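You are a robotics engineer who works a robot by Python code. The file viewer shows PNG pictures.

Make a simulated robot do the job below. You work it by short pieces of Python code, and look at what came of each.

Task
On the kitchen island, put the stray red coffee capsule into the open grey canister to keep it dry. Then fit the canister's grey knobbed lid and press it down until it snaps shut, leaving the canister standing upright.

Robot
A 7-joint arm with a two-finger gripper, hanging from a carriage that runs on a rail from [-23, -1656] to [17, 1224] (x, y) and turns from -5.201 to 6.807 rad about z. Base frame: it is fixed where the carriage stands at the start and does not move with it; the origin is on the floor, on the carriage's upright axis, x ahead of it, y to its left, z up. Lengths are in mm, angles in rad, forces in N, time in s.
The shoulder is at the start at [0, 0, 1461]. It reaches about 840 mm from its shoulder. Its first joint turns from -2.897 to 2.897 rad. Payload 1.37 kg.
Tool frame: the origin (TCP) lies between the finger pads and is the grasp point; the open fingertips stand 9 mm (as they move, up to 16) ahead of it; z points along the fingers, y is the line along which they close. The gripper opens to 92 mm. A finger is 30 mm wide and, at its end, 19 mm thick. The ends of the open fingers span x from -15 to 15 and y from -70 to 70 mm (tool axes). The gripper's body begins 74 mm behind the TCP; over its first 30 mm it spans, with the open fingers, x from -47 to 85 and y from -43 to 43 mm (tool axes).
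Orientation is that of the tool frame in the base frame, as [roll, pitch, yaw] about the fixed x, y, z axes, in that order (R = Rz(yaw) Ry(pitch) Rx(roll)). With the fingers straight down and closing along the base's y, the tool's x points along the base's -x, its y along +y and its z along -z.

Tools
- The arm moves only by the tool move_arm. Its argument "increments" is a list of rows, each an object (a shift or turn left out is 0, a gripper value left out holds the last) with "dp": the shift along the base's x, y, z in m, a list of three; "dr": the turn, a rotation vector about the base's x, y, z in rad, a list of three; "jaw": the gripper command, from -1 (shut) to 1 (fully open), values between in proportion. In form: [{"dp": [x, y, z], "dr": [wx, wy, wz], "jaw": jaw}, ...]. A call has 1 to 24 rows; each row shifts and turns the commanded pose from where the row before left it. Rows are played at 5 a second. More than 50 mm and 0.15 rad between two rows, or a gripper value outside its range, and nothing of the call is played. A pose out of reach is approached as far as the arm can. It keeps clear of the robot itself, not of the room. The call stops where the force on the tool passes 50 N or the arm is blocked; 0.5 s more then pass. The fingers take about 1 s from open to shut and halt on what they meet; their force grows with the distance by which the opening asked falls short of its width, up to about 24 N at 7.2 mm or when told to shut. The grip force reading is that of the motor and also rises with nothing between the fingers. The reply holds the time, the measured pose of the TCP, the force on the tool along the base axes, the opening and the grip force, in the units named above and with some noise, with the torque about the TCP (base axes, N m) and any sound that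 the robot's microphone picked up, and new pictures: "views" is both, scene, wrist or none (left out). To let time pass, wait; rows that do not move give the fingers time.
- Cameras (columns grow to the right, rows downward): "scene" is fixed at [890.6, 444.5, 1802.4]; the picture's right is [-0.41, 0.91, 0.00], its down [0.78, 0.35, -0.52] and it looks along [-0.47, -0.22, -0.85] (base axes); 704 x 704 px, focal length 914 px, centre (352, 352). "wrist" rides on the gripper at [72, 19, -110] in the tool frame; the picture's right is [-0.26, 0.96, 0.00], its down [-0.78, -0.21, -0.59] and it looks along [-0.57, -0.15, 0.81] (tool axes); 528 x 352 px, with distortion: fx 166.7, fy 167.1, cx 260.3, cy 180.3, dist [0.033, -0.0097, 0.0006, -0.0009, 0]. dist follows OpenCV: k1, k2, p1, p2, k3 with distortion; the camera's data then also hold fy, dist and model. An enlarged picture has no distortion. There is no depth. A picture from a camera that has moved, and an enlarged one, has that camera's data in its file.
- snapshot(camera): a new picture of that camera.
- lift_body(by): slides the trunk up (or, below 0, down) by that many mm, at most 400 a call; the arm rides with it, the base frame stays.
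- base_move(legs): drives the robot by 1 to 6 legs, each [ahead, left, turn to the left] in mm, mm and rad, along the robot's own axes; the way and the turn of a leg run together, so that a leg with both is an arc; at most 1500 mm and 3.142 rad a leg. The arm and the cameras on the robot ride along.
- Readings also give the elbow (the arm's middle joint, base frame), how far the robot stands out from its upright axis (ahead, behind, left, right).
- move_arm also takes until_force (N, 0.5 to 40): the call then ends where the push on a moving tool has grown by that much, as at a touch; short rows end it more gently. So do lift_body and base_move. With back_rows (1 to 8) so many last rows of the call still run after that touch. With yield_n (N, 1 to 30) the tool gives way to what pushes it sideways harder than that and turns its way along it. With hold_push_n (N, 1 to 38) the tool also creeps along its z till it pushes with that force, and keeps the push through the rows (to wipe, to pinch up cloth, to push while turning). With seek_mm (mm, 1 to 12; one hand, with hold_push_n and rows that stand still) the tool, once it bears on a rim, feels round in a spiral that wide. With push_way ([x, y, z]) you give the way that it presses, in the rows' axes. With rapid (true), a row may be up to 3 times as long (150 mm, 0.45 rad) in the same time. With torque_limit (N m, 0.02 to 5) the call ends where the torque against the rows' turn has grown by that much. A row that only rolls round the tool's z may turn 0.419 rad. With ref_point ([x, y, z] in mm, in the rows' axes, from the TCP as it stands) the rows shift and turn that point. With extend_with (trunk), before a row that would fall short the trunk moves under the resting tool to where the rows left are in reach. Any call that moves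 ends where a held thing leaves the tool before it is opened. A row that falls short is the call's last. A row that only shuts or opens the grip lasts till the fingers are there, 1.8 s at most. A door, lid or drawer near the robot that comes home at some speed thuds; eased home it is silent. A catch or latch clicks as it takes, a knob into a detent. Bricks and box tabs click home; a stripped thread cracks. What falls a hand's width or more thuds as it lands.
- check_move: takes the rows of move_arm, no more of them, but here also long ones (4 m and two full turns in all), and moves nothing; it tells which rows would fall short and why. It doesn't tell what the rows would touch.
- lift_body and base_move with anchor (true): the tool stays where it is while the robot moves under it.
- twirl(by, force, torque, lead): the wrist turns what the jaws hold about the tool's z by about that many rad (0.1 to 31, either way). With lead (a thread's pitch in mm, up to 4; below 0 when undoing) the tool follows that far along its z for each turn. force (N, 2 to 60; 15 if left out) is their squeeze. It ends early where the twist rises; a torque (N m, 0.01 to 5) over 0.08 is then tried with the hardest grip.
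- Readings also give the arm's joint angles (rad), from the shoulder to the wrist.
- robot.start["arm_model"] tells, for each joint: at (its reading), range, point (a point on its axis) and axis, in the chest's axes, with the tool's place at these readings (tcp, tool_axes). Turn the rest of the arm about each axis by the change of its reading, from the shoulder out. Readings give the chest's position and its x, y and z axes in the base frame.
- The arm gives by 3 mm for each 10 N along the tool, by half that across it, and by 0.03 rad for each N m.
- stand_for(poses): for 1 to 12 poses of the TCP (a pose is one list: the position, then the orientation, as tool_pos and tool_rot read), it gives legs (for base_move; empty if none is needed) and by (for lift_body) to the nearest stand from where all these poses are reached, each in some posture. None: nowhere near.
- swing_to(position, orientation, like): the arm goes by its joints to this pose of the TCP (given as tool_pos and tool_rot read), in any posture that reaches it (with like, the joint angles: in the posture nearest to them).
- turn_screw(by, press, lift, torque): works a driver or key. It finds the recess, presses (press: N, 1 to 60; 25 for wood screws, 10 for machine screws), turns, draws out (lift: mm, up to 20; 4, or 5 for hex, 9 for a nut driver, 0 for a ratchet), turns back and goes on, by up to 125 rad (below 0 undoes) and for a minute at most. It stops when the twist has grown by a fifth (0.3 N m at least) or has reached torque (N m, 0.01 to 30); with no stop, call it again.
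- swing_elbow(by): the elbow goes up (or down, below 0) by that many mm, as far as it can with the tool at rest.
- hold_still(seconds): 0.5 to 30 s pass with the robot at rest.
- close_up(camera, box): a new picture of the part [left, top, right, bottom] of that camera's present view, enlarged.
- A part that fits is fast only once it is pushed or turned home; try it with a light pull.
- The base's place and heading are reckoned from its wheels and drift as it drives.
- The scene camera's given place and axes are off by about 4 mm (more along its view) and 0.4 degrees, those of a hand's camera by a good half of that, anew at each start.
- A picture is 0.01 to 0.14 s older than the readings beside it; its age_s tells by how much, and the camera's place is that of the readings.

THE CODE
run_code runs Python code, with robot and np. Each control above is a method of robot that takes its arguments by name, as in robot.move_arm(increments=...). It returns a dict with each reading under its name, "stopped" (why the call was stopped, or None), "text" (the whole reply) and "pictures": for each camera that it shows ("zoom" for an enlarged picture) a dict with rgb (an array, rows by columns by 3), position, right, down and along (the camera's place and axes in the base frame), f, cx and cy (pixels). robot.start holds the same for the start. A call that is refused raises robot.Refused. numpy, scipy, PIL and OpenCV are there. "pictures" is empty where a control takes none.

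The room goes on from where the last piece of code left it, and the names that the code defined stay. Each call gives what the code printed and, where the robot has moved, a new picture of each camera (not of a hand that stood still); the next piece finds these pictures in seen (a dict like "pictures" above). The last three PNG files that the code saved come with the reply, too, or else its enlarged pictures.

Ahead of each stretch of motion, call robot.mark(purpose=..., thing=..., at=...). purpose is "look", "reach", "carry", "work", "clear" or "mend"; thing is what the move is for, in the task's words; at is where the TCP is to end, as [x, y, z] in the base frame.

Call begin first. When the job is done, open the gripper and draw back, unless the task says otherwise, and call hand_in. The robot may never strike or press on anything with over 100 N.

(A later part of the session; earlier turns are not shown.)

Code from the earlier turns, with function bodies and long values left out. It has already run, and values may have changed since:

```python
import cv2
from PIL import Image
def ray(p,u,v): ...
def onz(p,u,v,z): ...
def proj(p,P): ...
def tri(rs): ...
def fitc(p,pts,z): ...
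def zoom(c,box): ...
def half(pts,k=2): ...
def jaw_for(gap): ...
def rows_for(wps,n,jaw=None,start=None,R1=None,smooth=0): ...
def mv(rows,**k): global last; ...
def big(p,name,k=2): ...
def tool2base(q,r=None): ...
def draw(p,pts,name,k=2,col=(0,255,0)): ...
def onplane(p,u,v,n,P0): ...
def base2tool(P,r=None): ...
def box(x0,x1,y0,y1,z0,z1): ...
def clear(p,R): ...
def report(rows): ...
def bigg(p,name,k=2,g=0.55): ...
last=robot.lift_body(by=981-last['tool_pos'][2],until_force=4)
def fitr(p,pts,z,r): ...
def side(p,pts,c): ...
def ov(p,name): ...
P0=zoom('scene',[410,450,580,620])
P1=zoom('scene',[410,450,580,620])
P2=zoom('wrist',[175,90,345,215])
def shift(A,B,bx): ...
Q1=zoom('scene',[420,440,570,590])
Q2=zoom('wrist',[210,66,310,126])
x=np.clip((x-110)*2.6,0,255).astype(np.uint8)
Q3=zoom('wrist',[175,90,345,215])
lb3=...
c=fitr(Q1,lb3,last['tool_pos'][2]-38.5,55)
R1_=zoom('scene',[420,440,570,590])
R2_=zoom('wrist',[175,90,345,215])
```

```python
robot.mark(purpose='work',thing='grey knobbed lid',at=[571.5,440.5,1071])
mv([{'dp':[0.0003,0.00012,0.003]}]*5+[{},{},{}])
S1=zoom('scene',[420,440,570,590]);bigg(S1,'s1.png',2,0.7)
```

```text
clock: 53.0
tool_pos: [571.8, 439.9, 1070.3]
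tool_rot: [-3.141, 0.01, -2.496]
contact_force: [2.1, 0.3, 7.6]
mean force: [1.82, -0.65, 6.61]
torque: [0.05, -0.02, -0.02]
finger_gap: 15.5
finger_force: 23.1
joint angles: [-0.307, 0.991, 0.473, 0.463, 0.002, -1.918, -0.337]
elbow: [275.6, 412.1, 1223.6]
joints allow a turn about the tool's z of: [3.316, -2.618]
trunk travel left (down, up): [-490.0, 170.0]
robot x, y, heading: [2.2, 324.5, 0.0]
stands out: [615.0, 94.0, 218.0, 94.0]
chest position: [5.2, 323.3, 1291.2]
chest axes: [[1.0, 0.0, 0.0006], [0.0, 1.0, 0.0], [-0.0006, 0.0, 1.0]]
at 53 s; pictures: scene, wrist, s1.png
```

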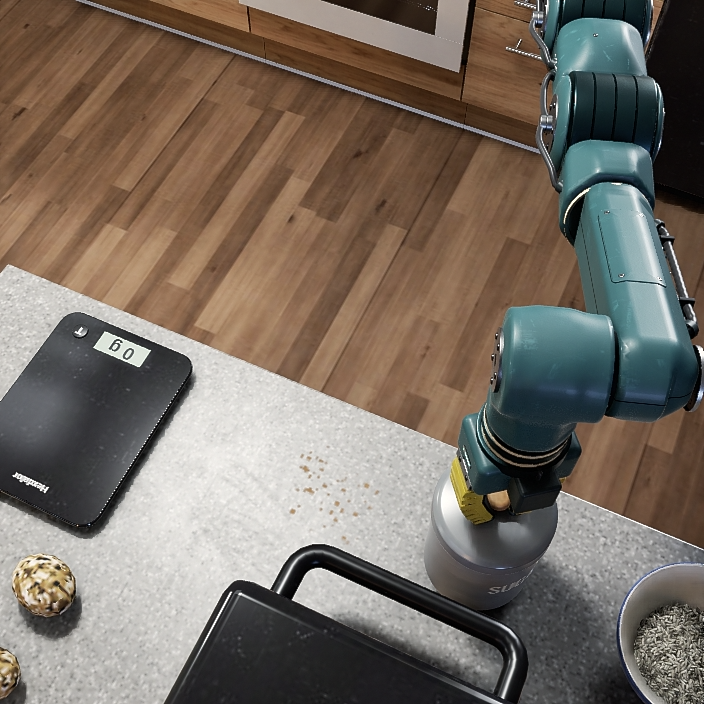

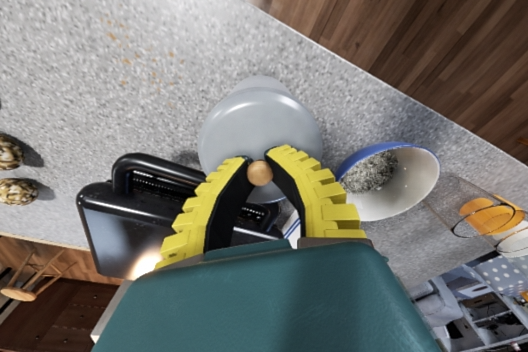

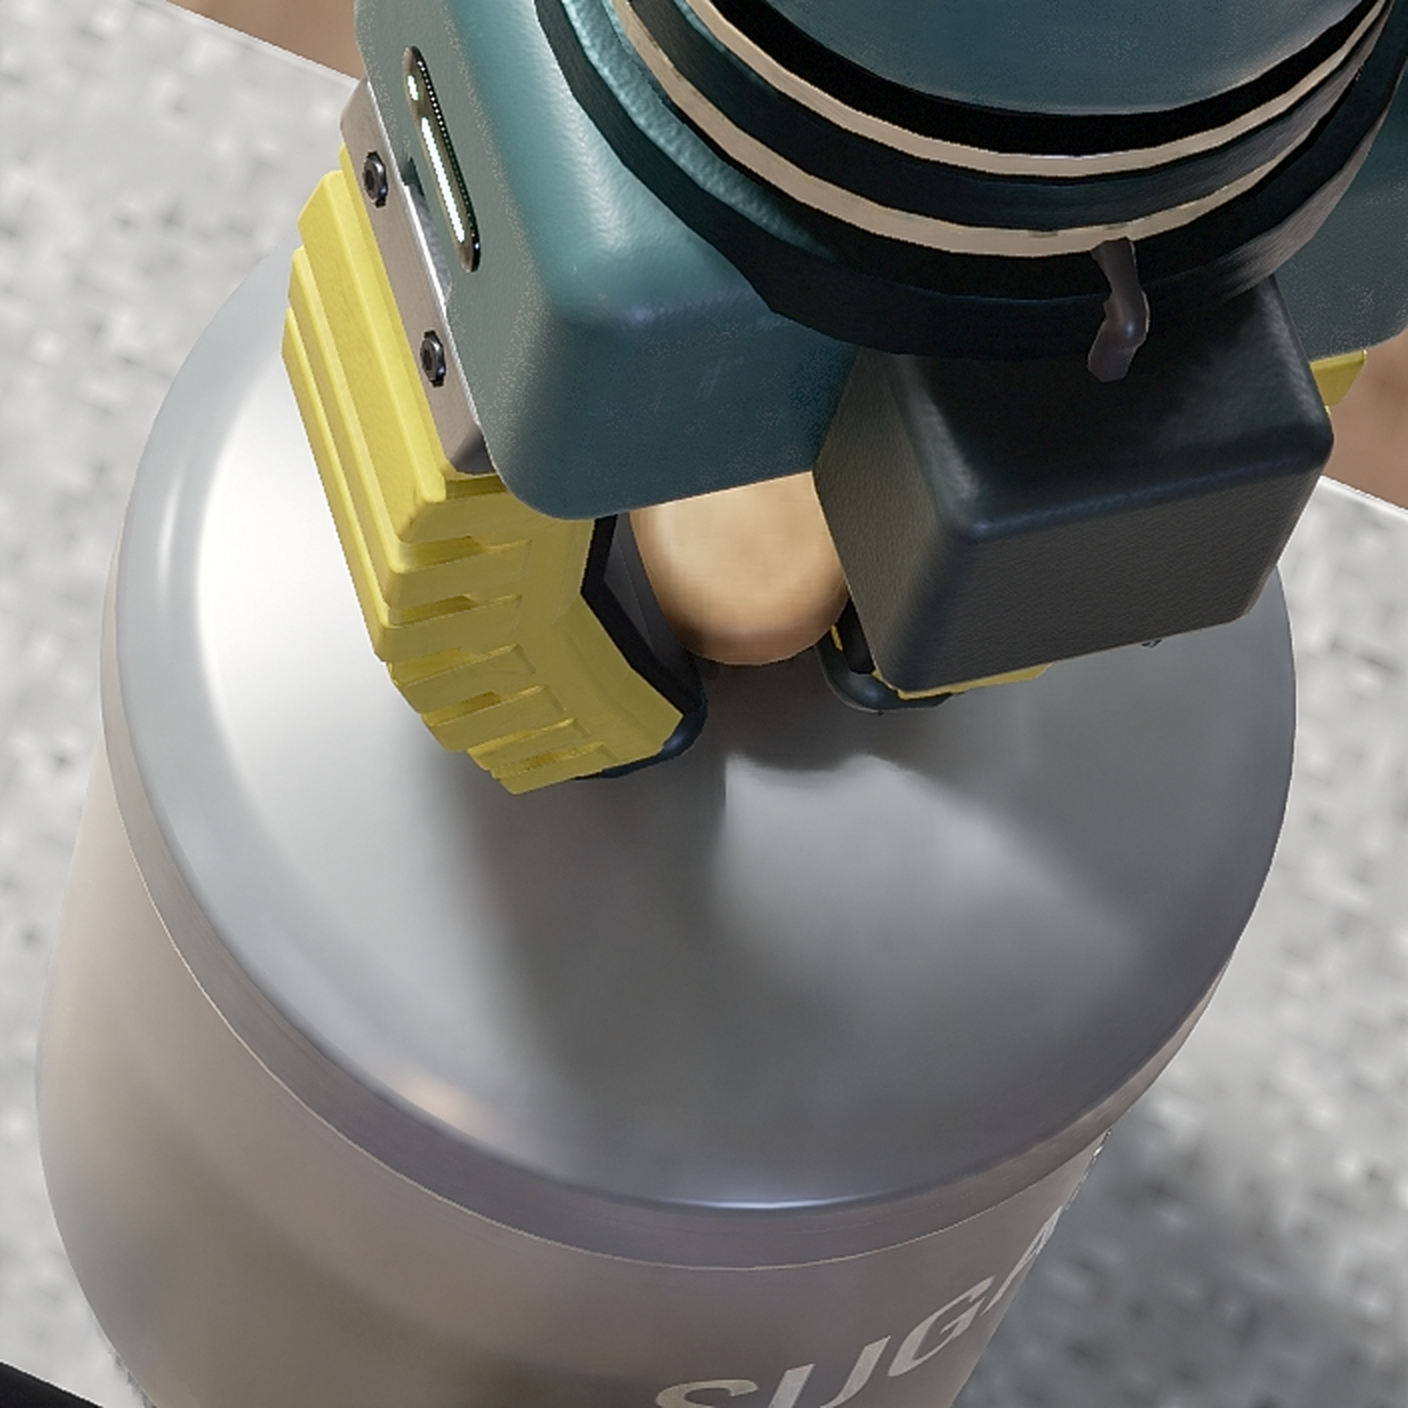

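```python
robot.mark(purpose='work',thing='grey knobbed lid',at=[571.5,440.5,1071])
mv([{'dp':[0.0002,0.00004,0.002]},{'dp':[0.0002,0.00004,0.0016]},{'dp':[0.0001,0.00002,0.0011]},{},{},{},{}])
T1=zoom('scene',[420,440,570,590]);bigg(T1,'t1.png',2,0.7)
```

```text
clock: 54.5
tool_pos: [571.3, 441.7, 1071.7]
tool_rot: [-3.141, 0.003, -2.495]
contact_force: [-0.4, -0.1, -0.3]
mean force: [0.34, -0.43, -0.1]
torque: [0.07, -0.09, -0.02]
finger_gap: 15.5
finger_force: 23.2
joint angles: [-0.309, 1.002, 0.466, 0.456, 0.002, -1.92, -0.337]
elbow: [280.5, 412.7, 1225.5]
joints allow a turn about the tool's z of: [3.316, -2.618]
trunk travel left (down, up): [-490.0, 170.0]
robot x, y, heading: [2.2, 324.5, 0.0]
stands out: [614.0, 94.0, 219.0, 94.0]
chest position: [4.0, 324.4, 1291.2]
chest axes: [[1.0, 0.0, 0.0], [0.0, 1.0, 0.0], [0.0, 0.0, 1.0]]
at 55 s; pictures: scene, wrist, t1.png
```

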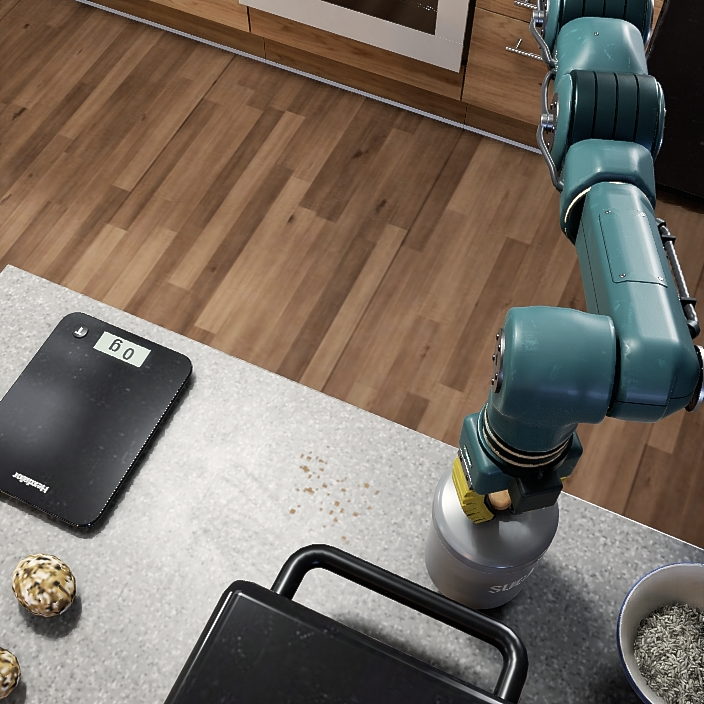

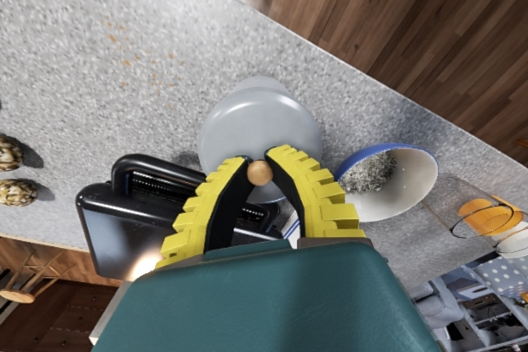

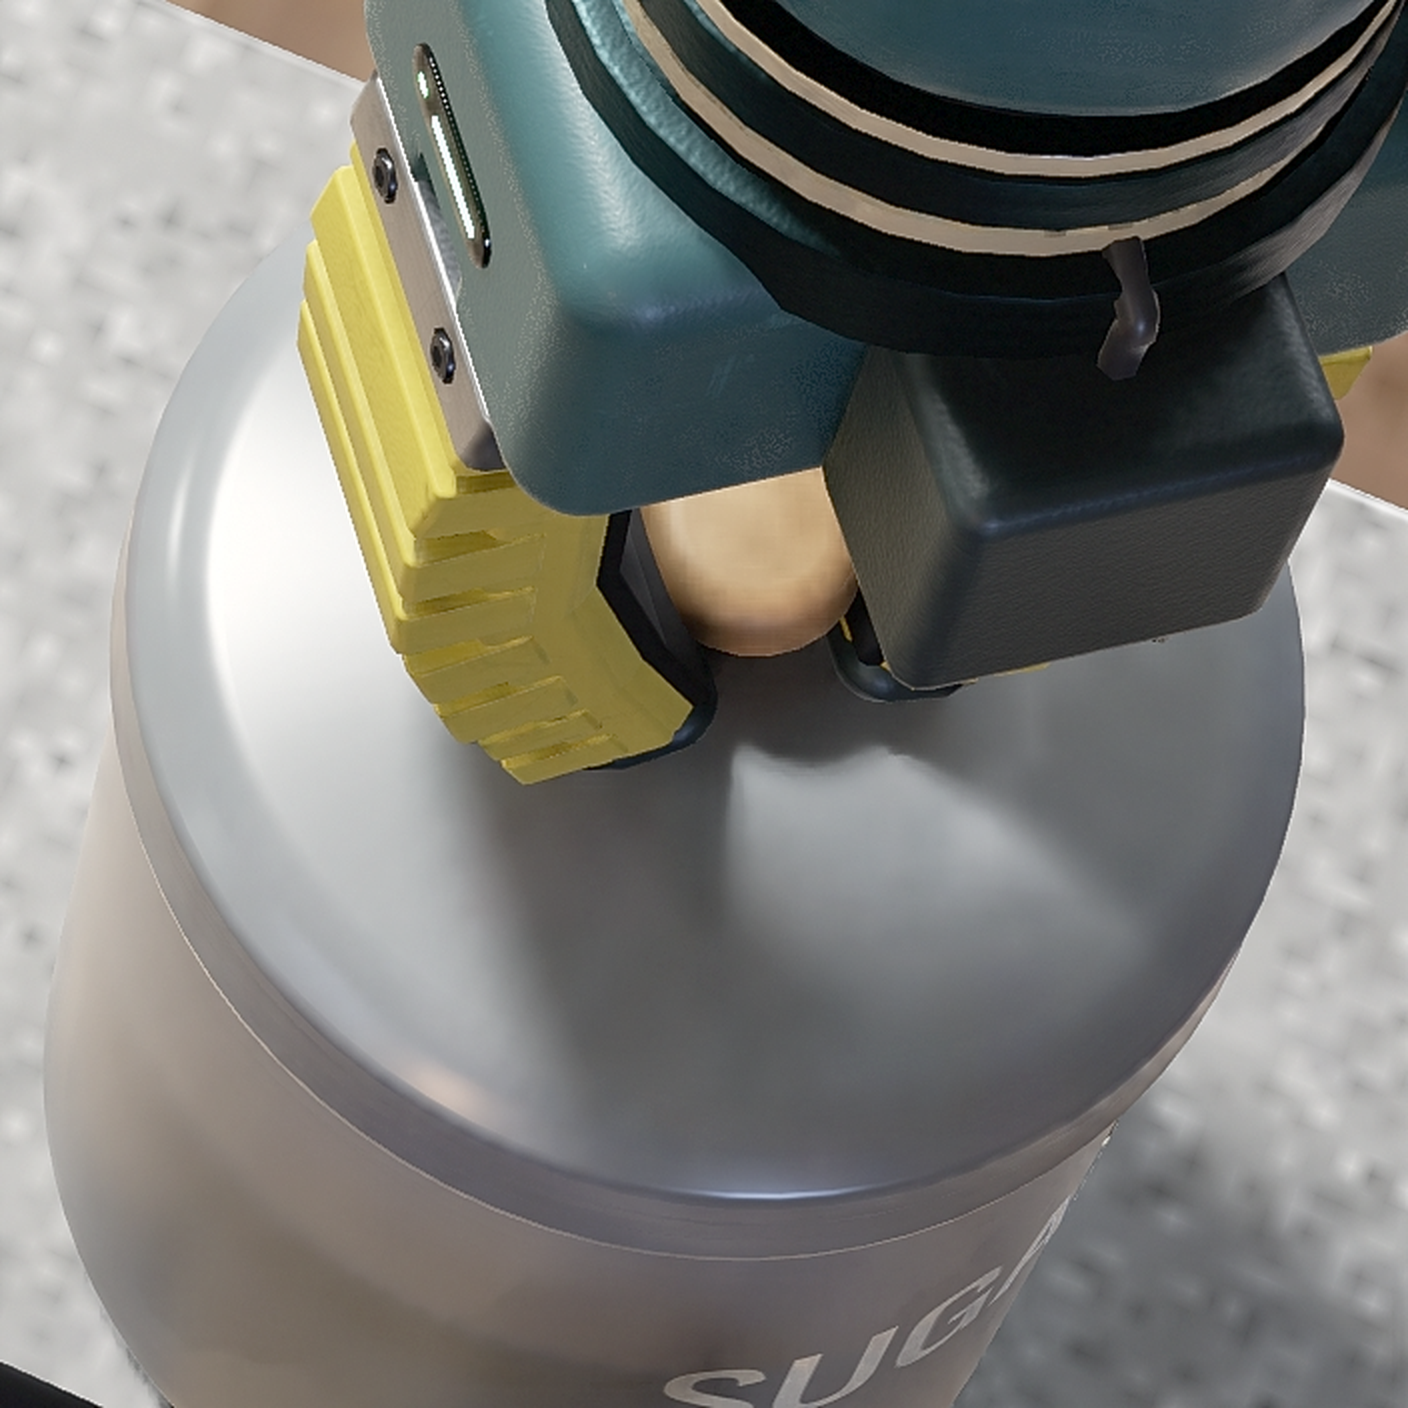

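```python
print('lettering',shift(S1,T1,(440,630,520,675)),'lid edge',shift(S1,T1,(200,540,520,645)))
p=np.array(last['tool_pos']);end=p+[-70,-25,85]
rows,X=rows_for([p+[0,0,50],end],7,smooth=2)
c=robot.check_move(increments=rows)['text'];print(c)
robot.mark(purpose='clear',thing='grey knobbed lid',at=end.tolist())
mv([{'jaw':1.0}])
if 'every row' in c and 'pop' not in last['text'] and last['finger_gap']>60:
    mv(rows)
U1=zoom('scene',[400,440,590,630]);big(U1,'u1.png',2)
U2=zoom('wrist',[190,100,400,250]);big(U2,'u2.png',2)
```

```text
lettering (4, -5, 0.97) lid edge (4, -5, 0.99)
would fall short: row 6, 7 (row 6: joint 4, 6 at its end (1 is at the shoulder); short by 10.0 mm and 0.0 rad; the last pose is in reach with the trunk moved by 50.0 mm; with extend_with the robot looks for a place from which the rows are in reach)
clock: 55.7
tool_pos: [571.6, 441.8, 1071.8]
tool_rot: [-3.141, 0.005, -2.495]
contact_force: [-0.4, -0.7, -0.1]
mean force: [-0.13, -0.48, 0.8]
torque: [-0.02, -0.02, 0.02]
finger_gap: 92.2
finger_force: 0.0
joint angles: [-0.307, 1.004, 0.466, 0.456, 0.002, -1.92, -0.337]
elbow: [280.5, 412.7, 1225.5]
joints allow a turn about the tool's z of: [3.316, -2.618]
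trunk travel left (down, up): [-490.0, 170.0]
robot x, y, heading: [2.2, 324.5, 0.0]
stands out: [621.0, 94.0, 219.0, 94.0]
chest position: [4.0, 324.4, 1291.2]
chest axes: [[1.0, 0.0, 0.0], [0.0, 1.0, 0.0], [0.0, 0.0, 1.0]]
at 56 s; pictures: scene, wrist, u1.png, u2.png
```

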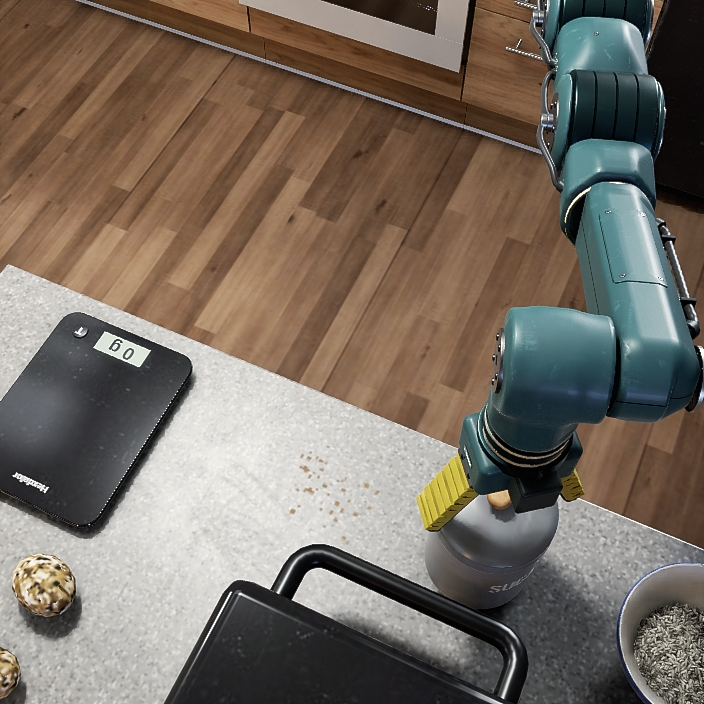

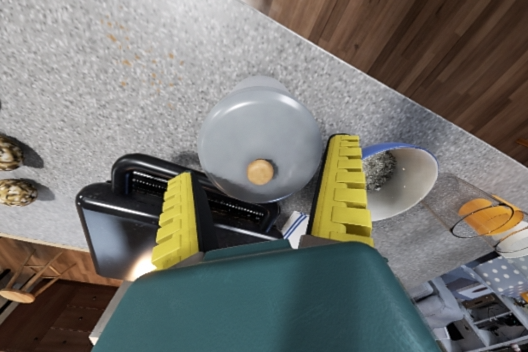

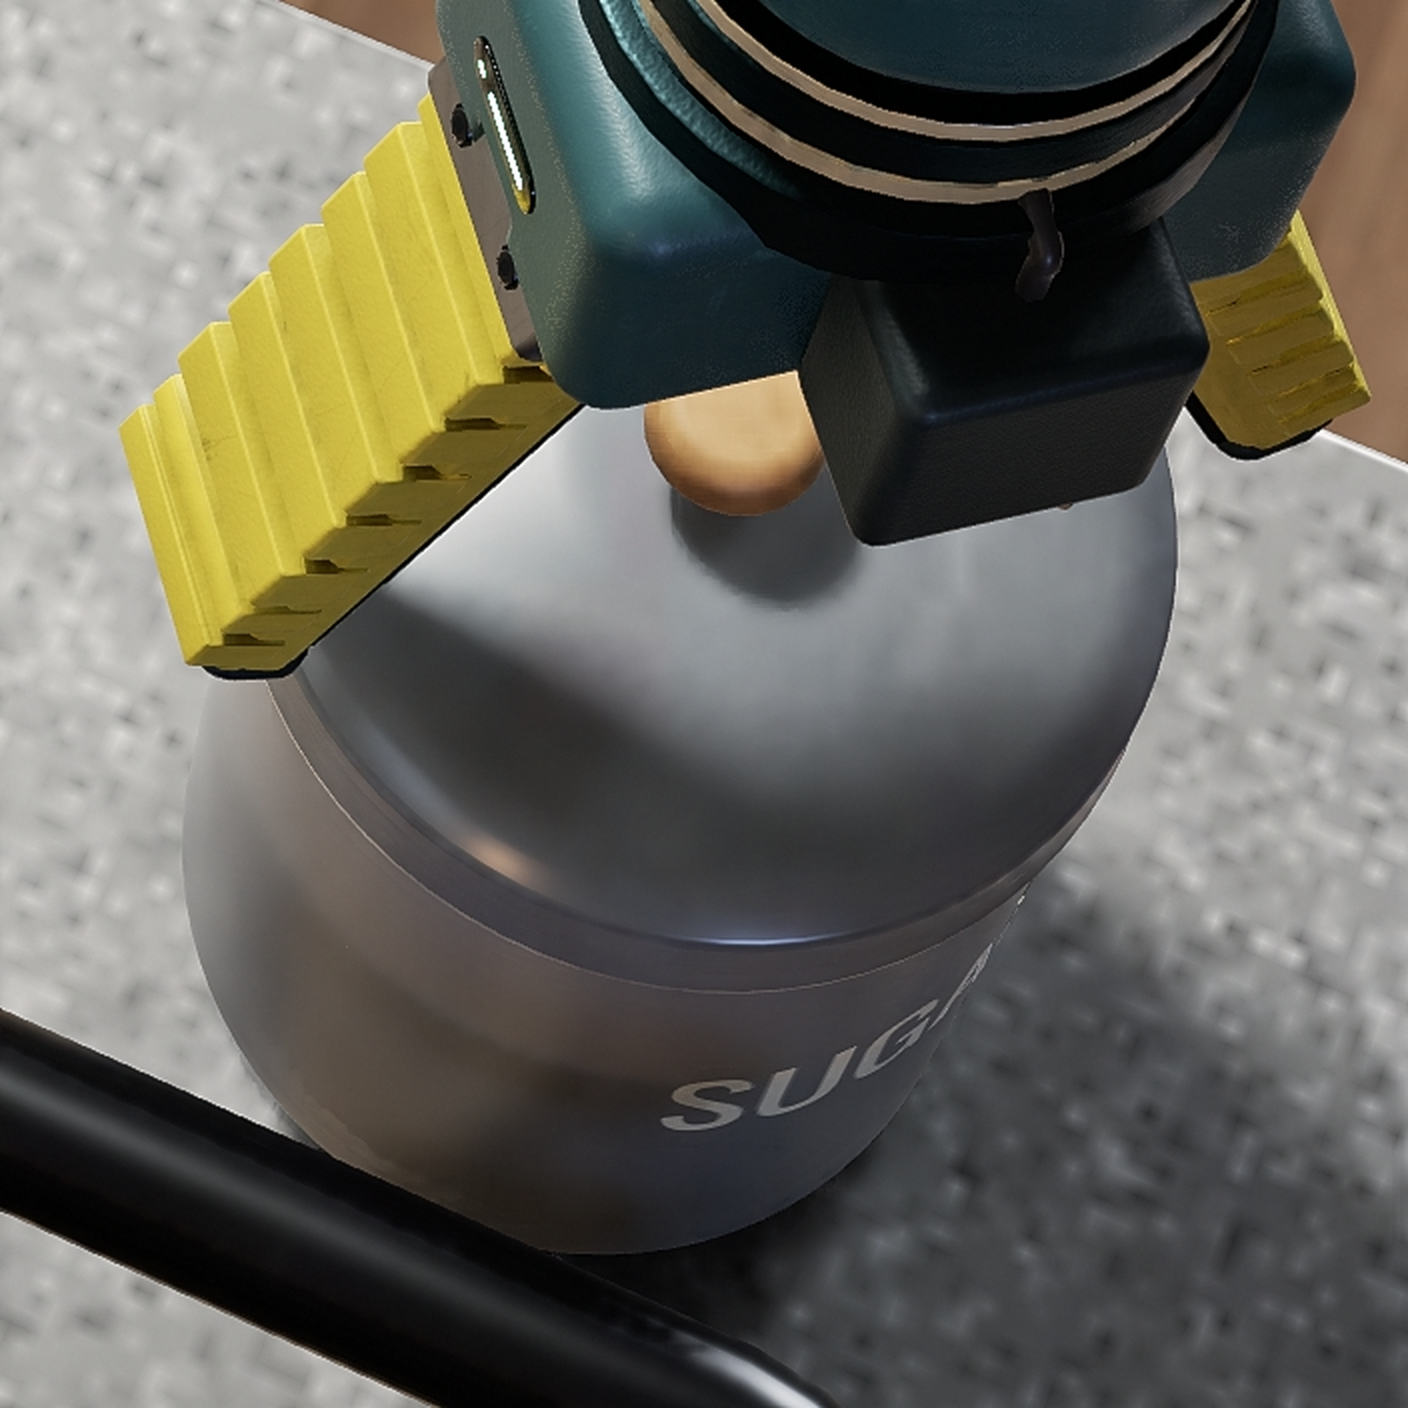

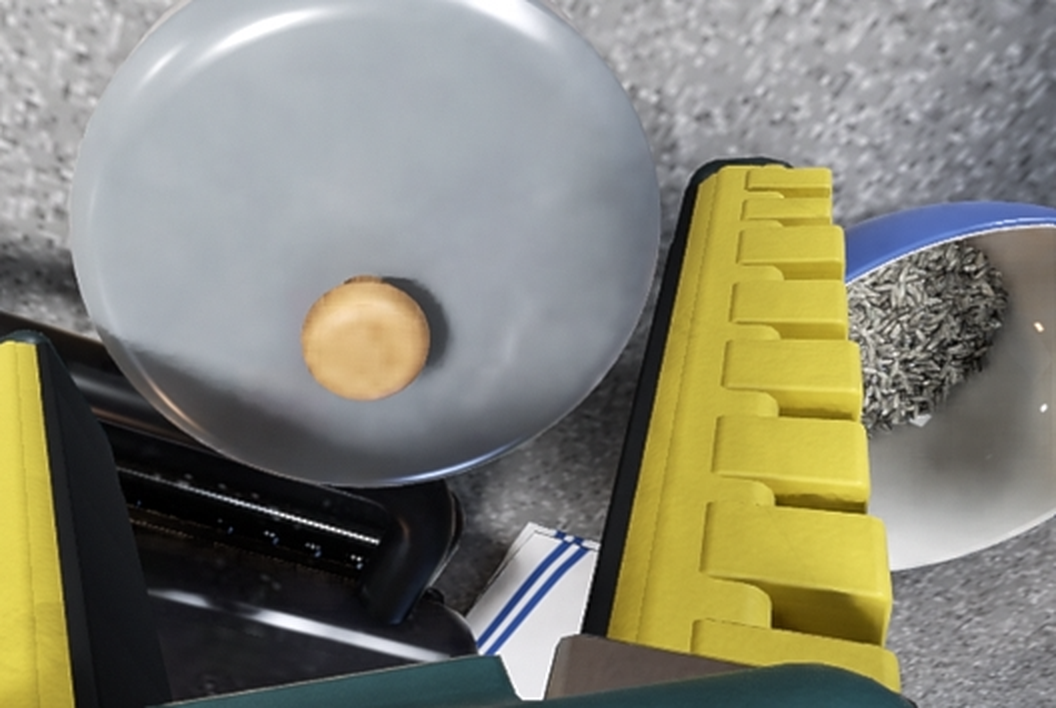

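```python
robot.mark(purpose='clear',thing='grey knobbed lid',at=[571.6,441.8,1222])
last=robot.lift_body(by=150);print(last['text'])
V0=zoom('scene',[420,440,570,590])
print('vs pressed: lettering',shift(R1_,V0,(440,630,520,675)),'lid edge',shift(R1_,V0,(300,590,480,645)))
V1=zoom('scene',[400,440,590,630]);big(V1,'v1.png',1)
V2=zoom('wrist',[190,60,330,160]);big(V2,'v2.png',2)
```

```text
clock: 58.0
tool_pos: [571.1, 440.4, 1219.0]
tool_rot: [-3.141, 0.003, -2.495]
contact_force: [-0.6, 0.8, 0.7]
torque: [-0.02, -0.01, 0.02]
finger_gap: 92.2
finger_force: 0.1
joint angles: [-0.307, 0.991, 0.536, 0.361, 0.002, -1.887, -0.337]
elbow: [276.5, 413.4, 1386.9]
trunk travel left (down, up): [-640.0, 20.0]
robot x, y, heading: [2.2, 324.5, 0.0]
stands out: [621.0, 94.0, 218.0, 94.0]
chest position: [3.7, 322.6, 1441.0]
chest axes: [[1.0, 0.0, 0.0], [0.0, 1.0, 0.0], [0.0, 0.0, 1.0]]
vs pressed: lettering (4, -6, 0.97) lid edge (5, -7, 0.83)
at 58 s; pictures: scene, wrist, v1.png, v2.png
```

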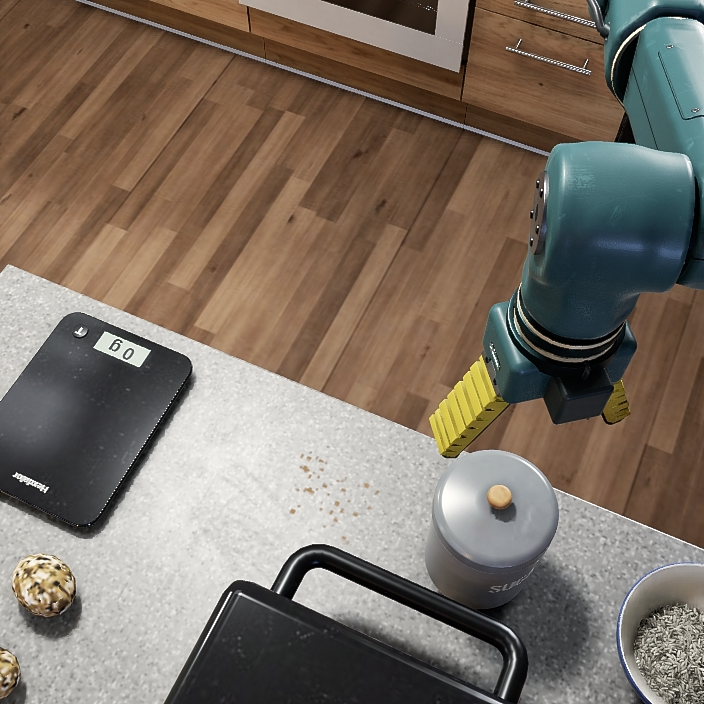

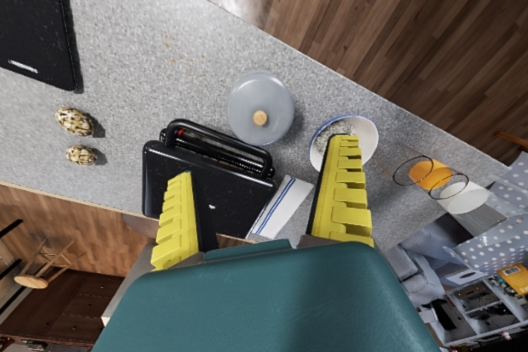

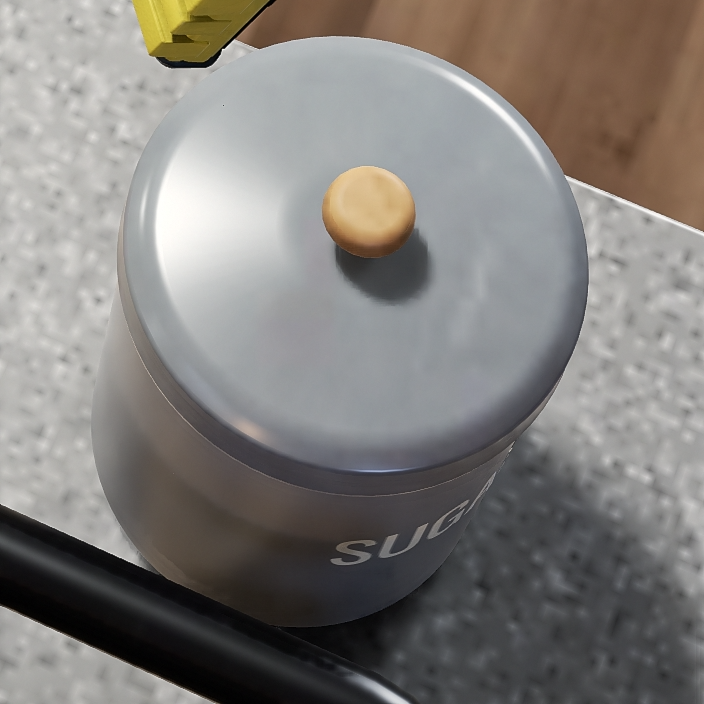

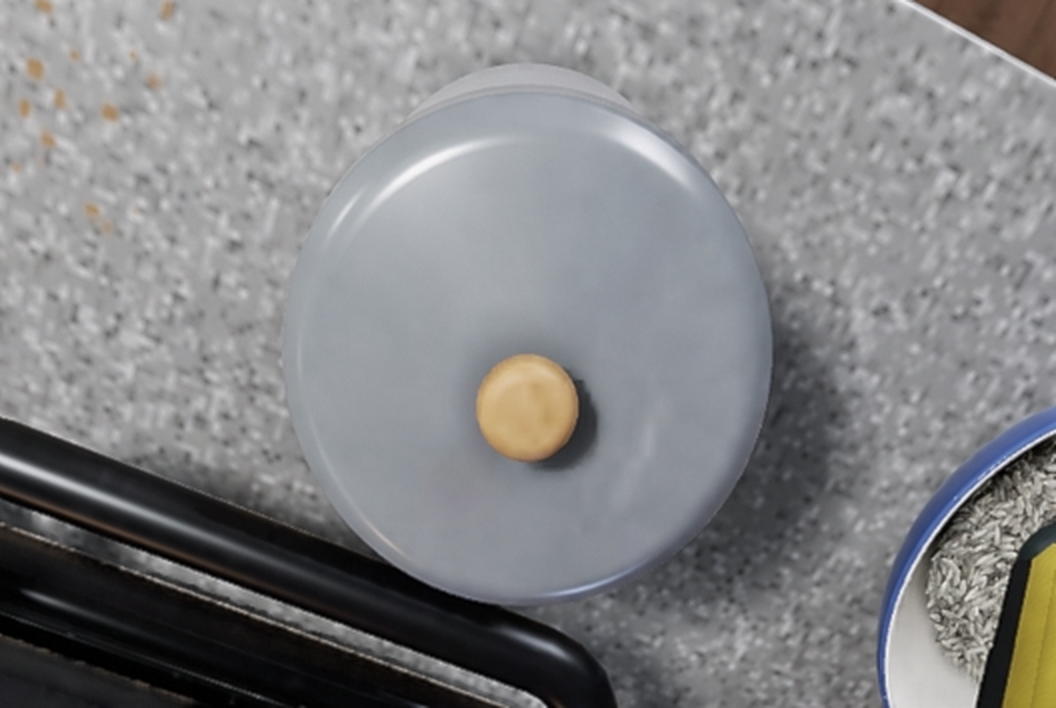

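Request:
hand_in()

```text
Handed in.
```

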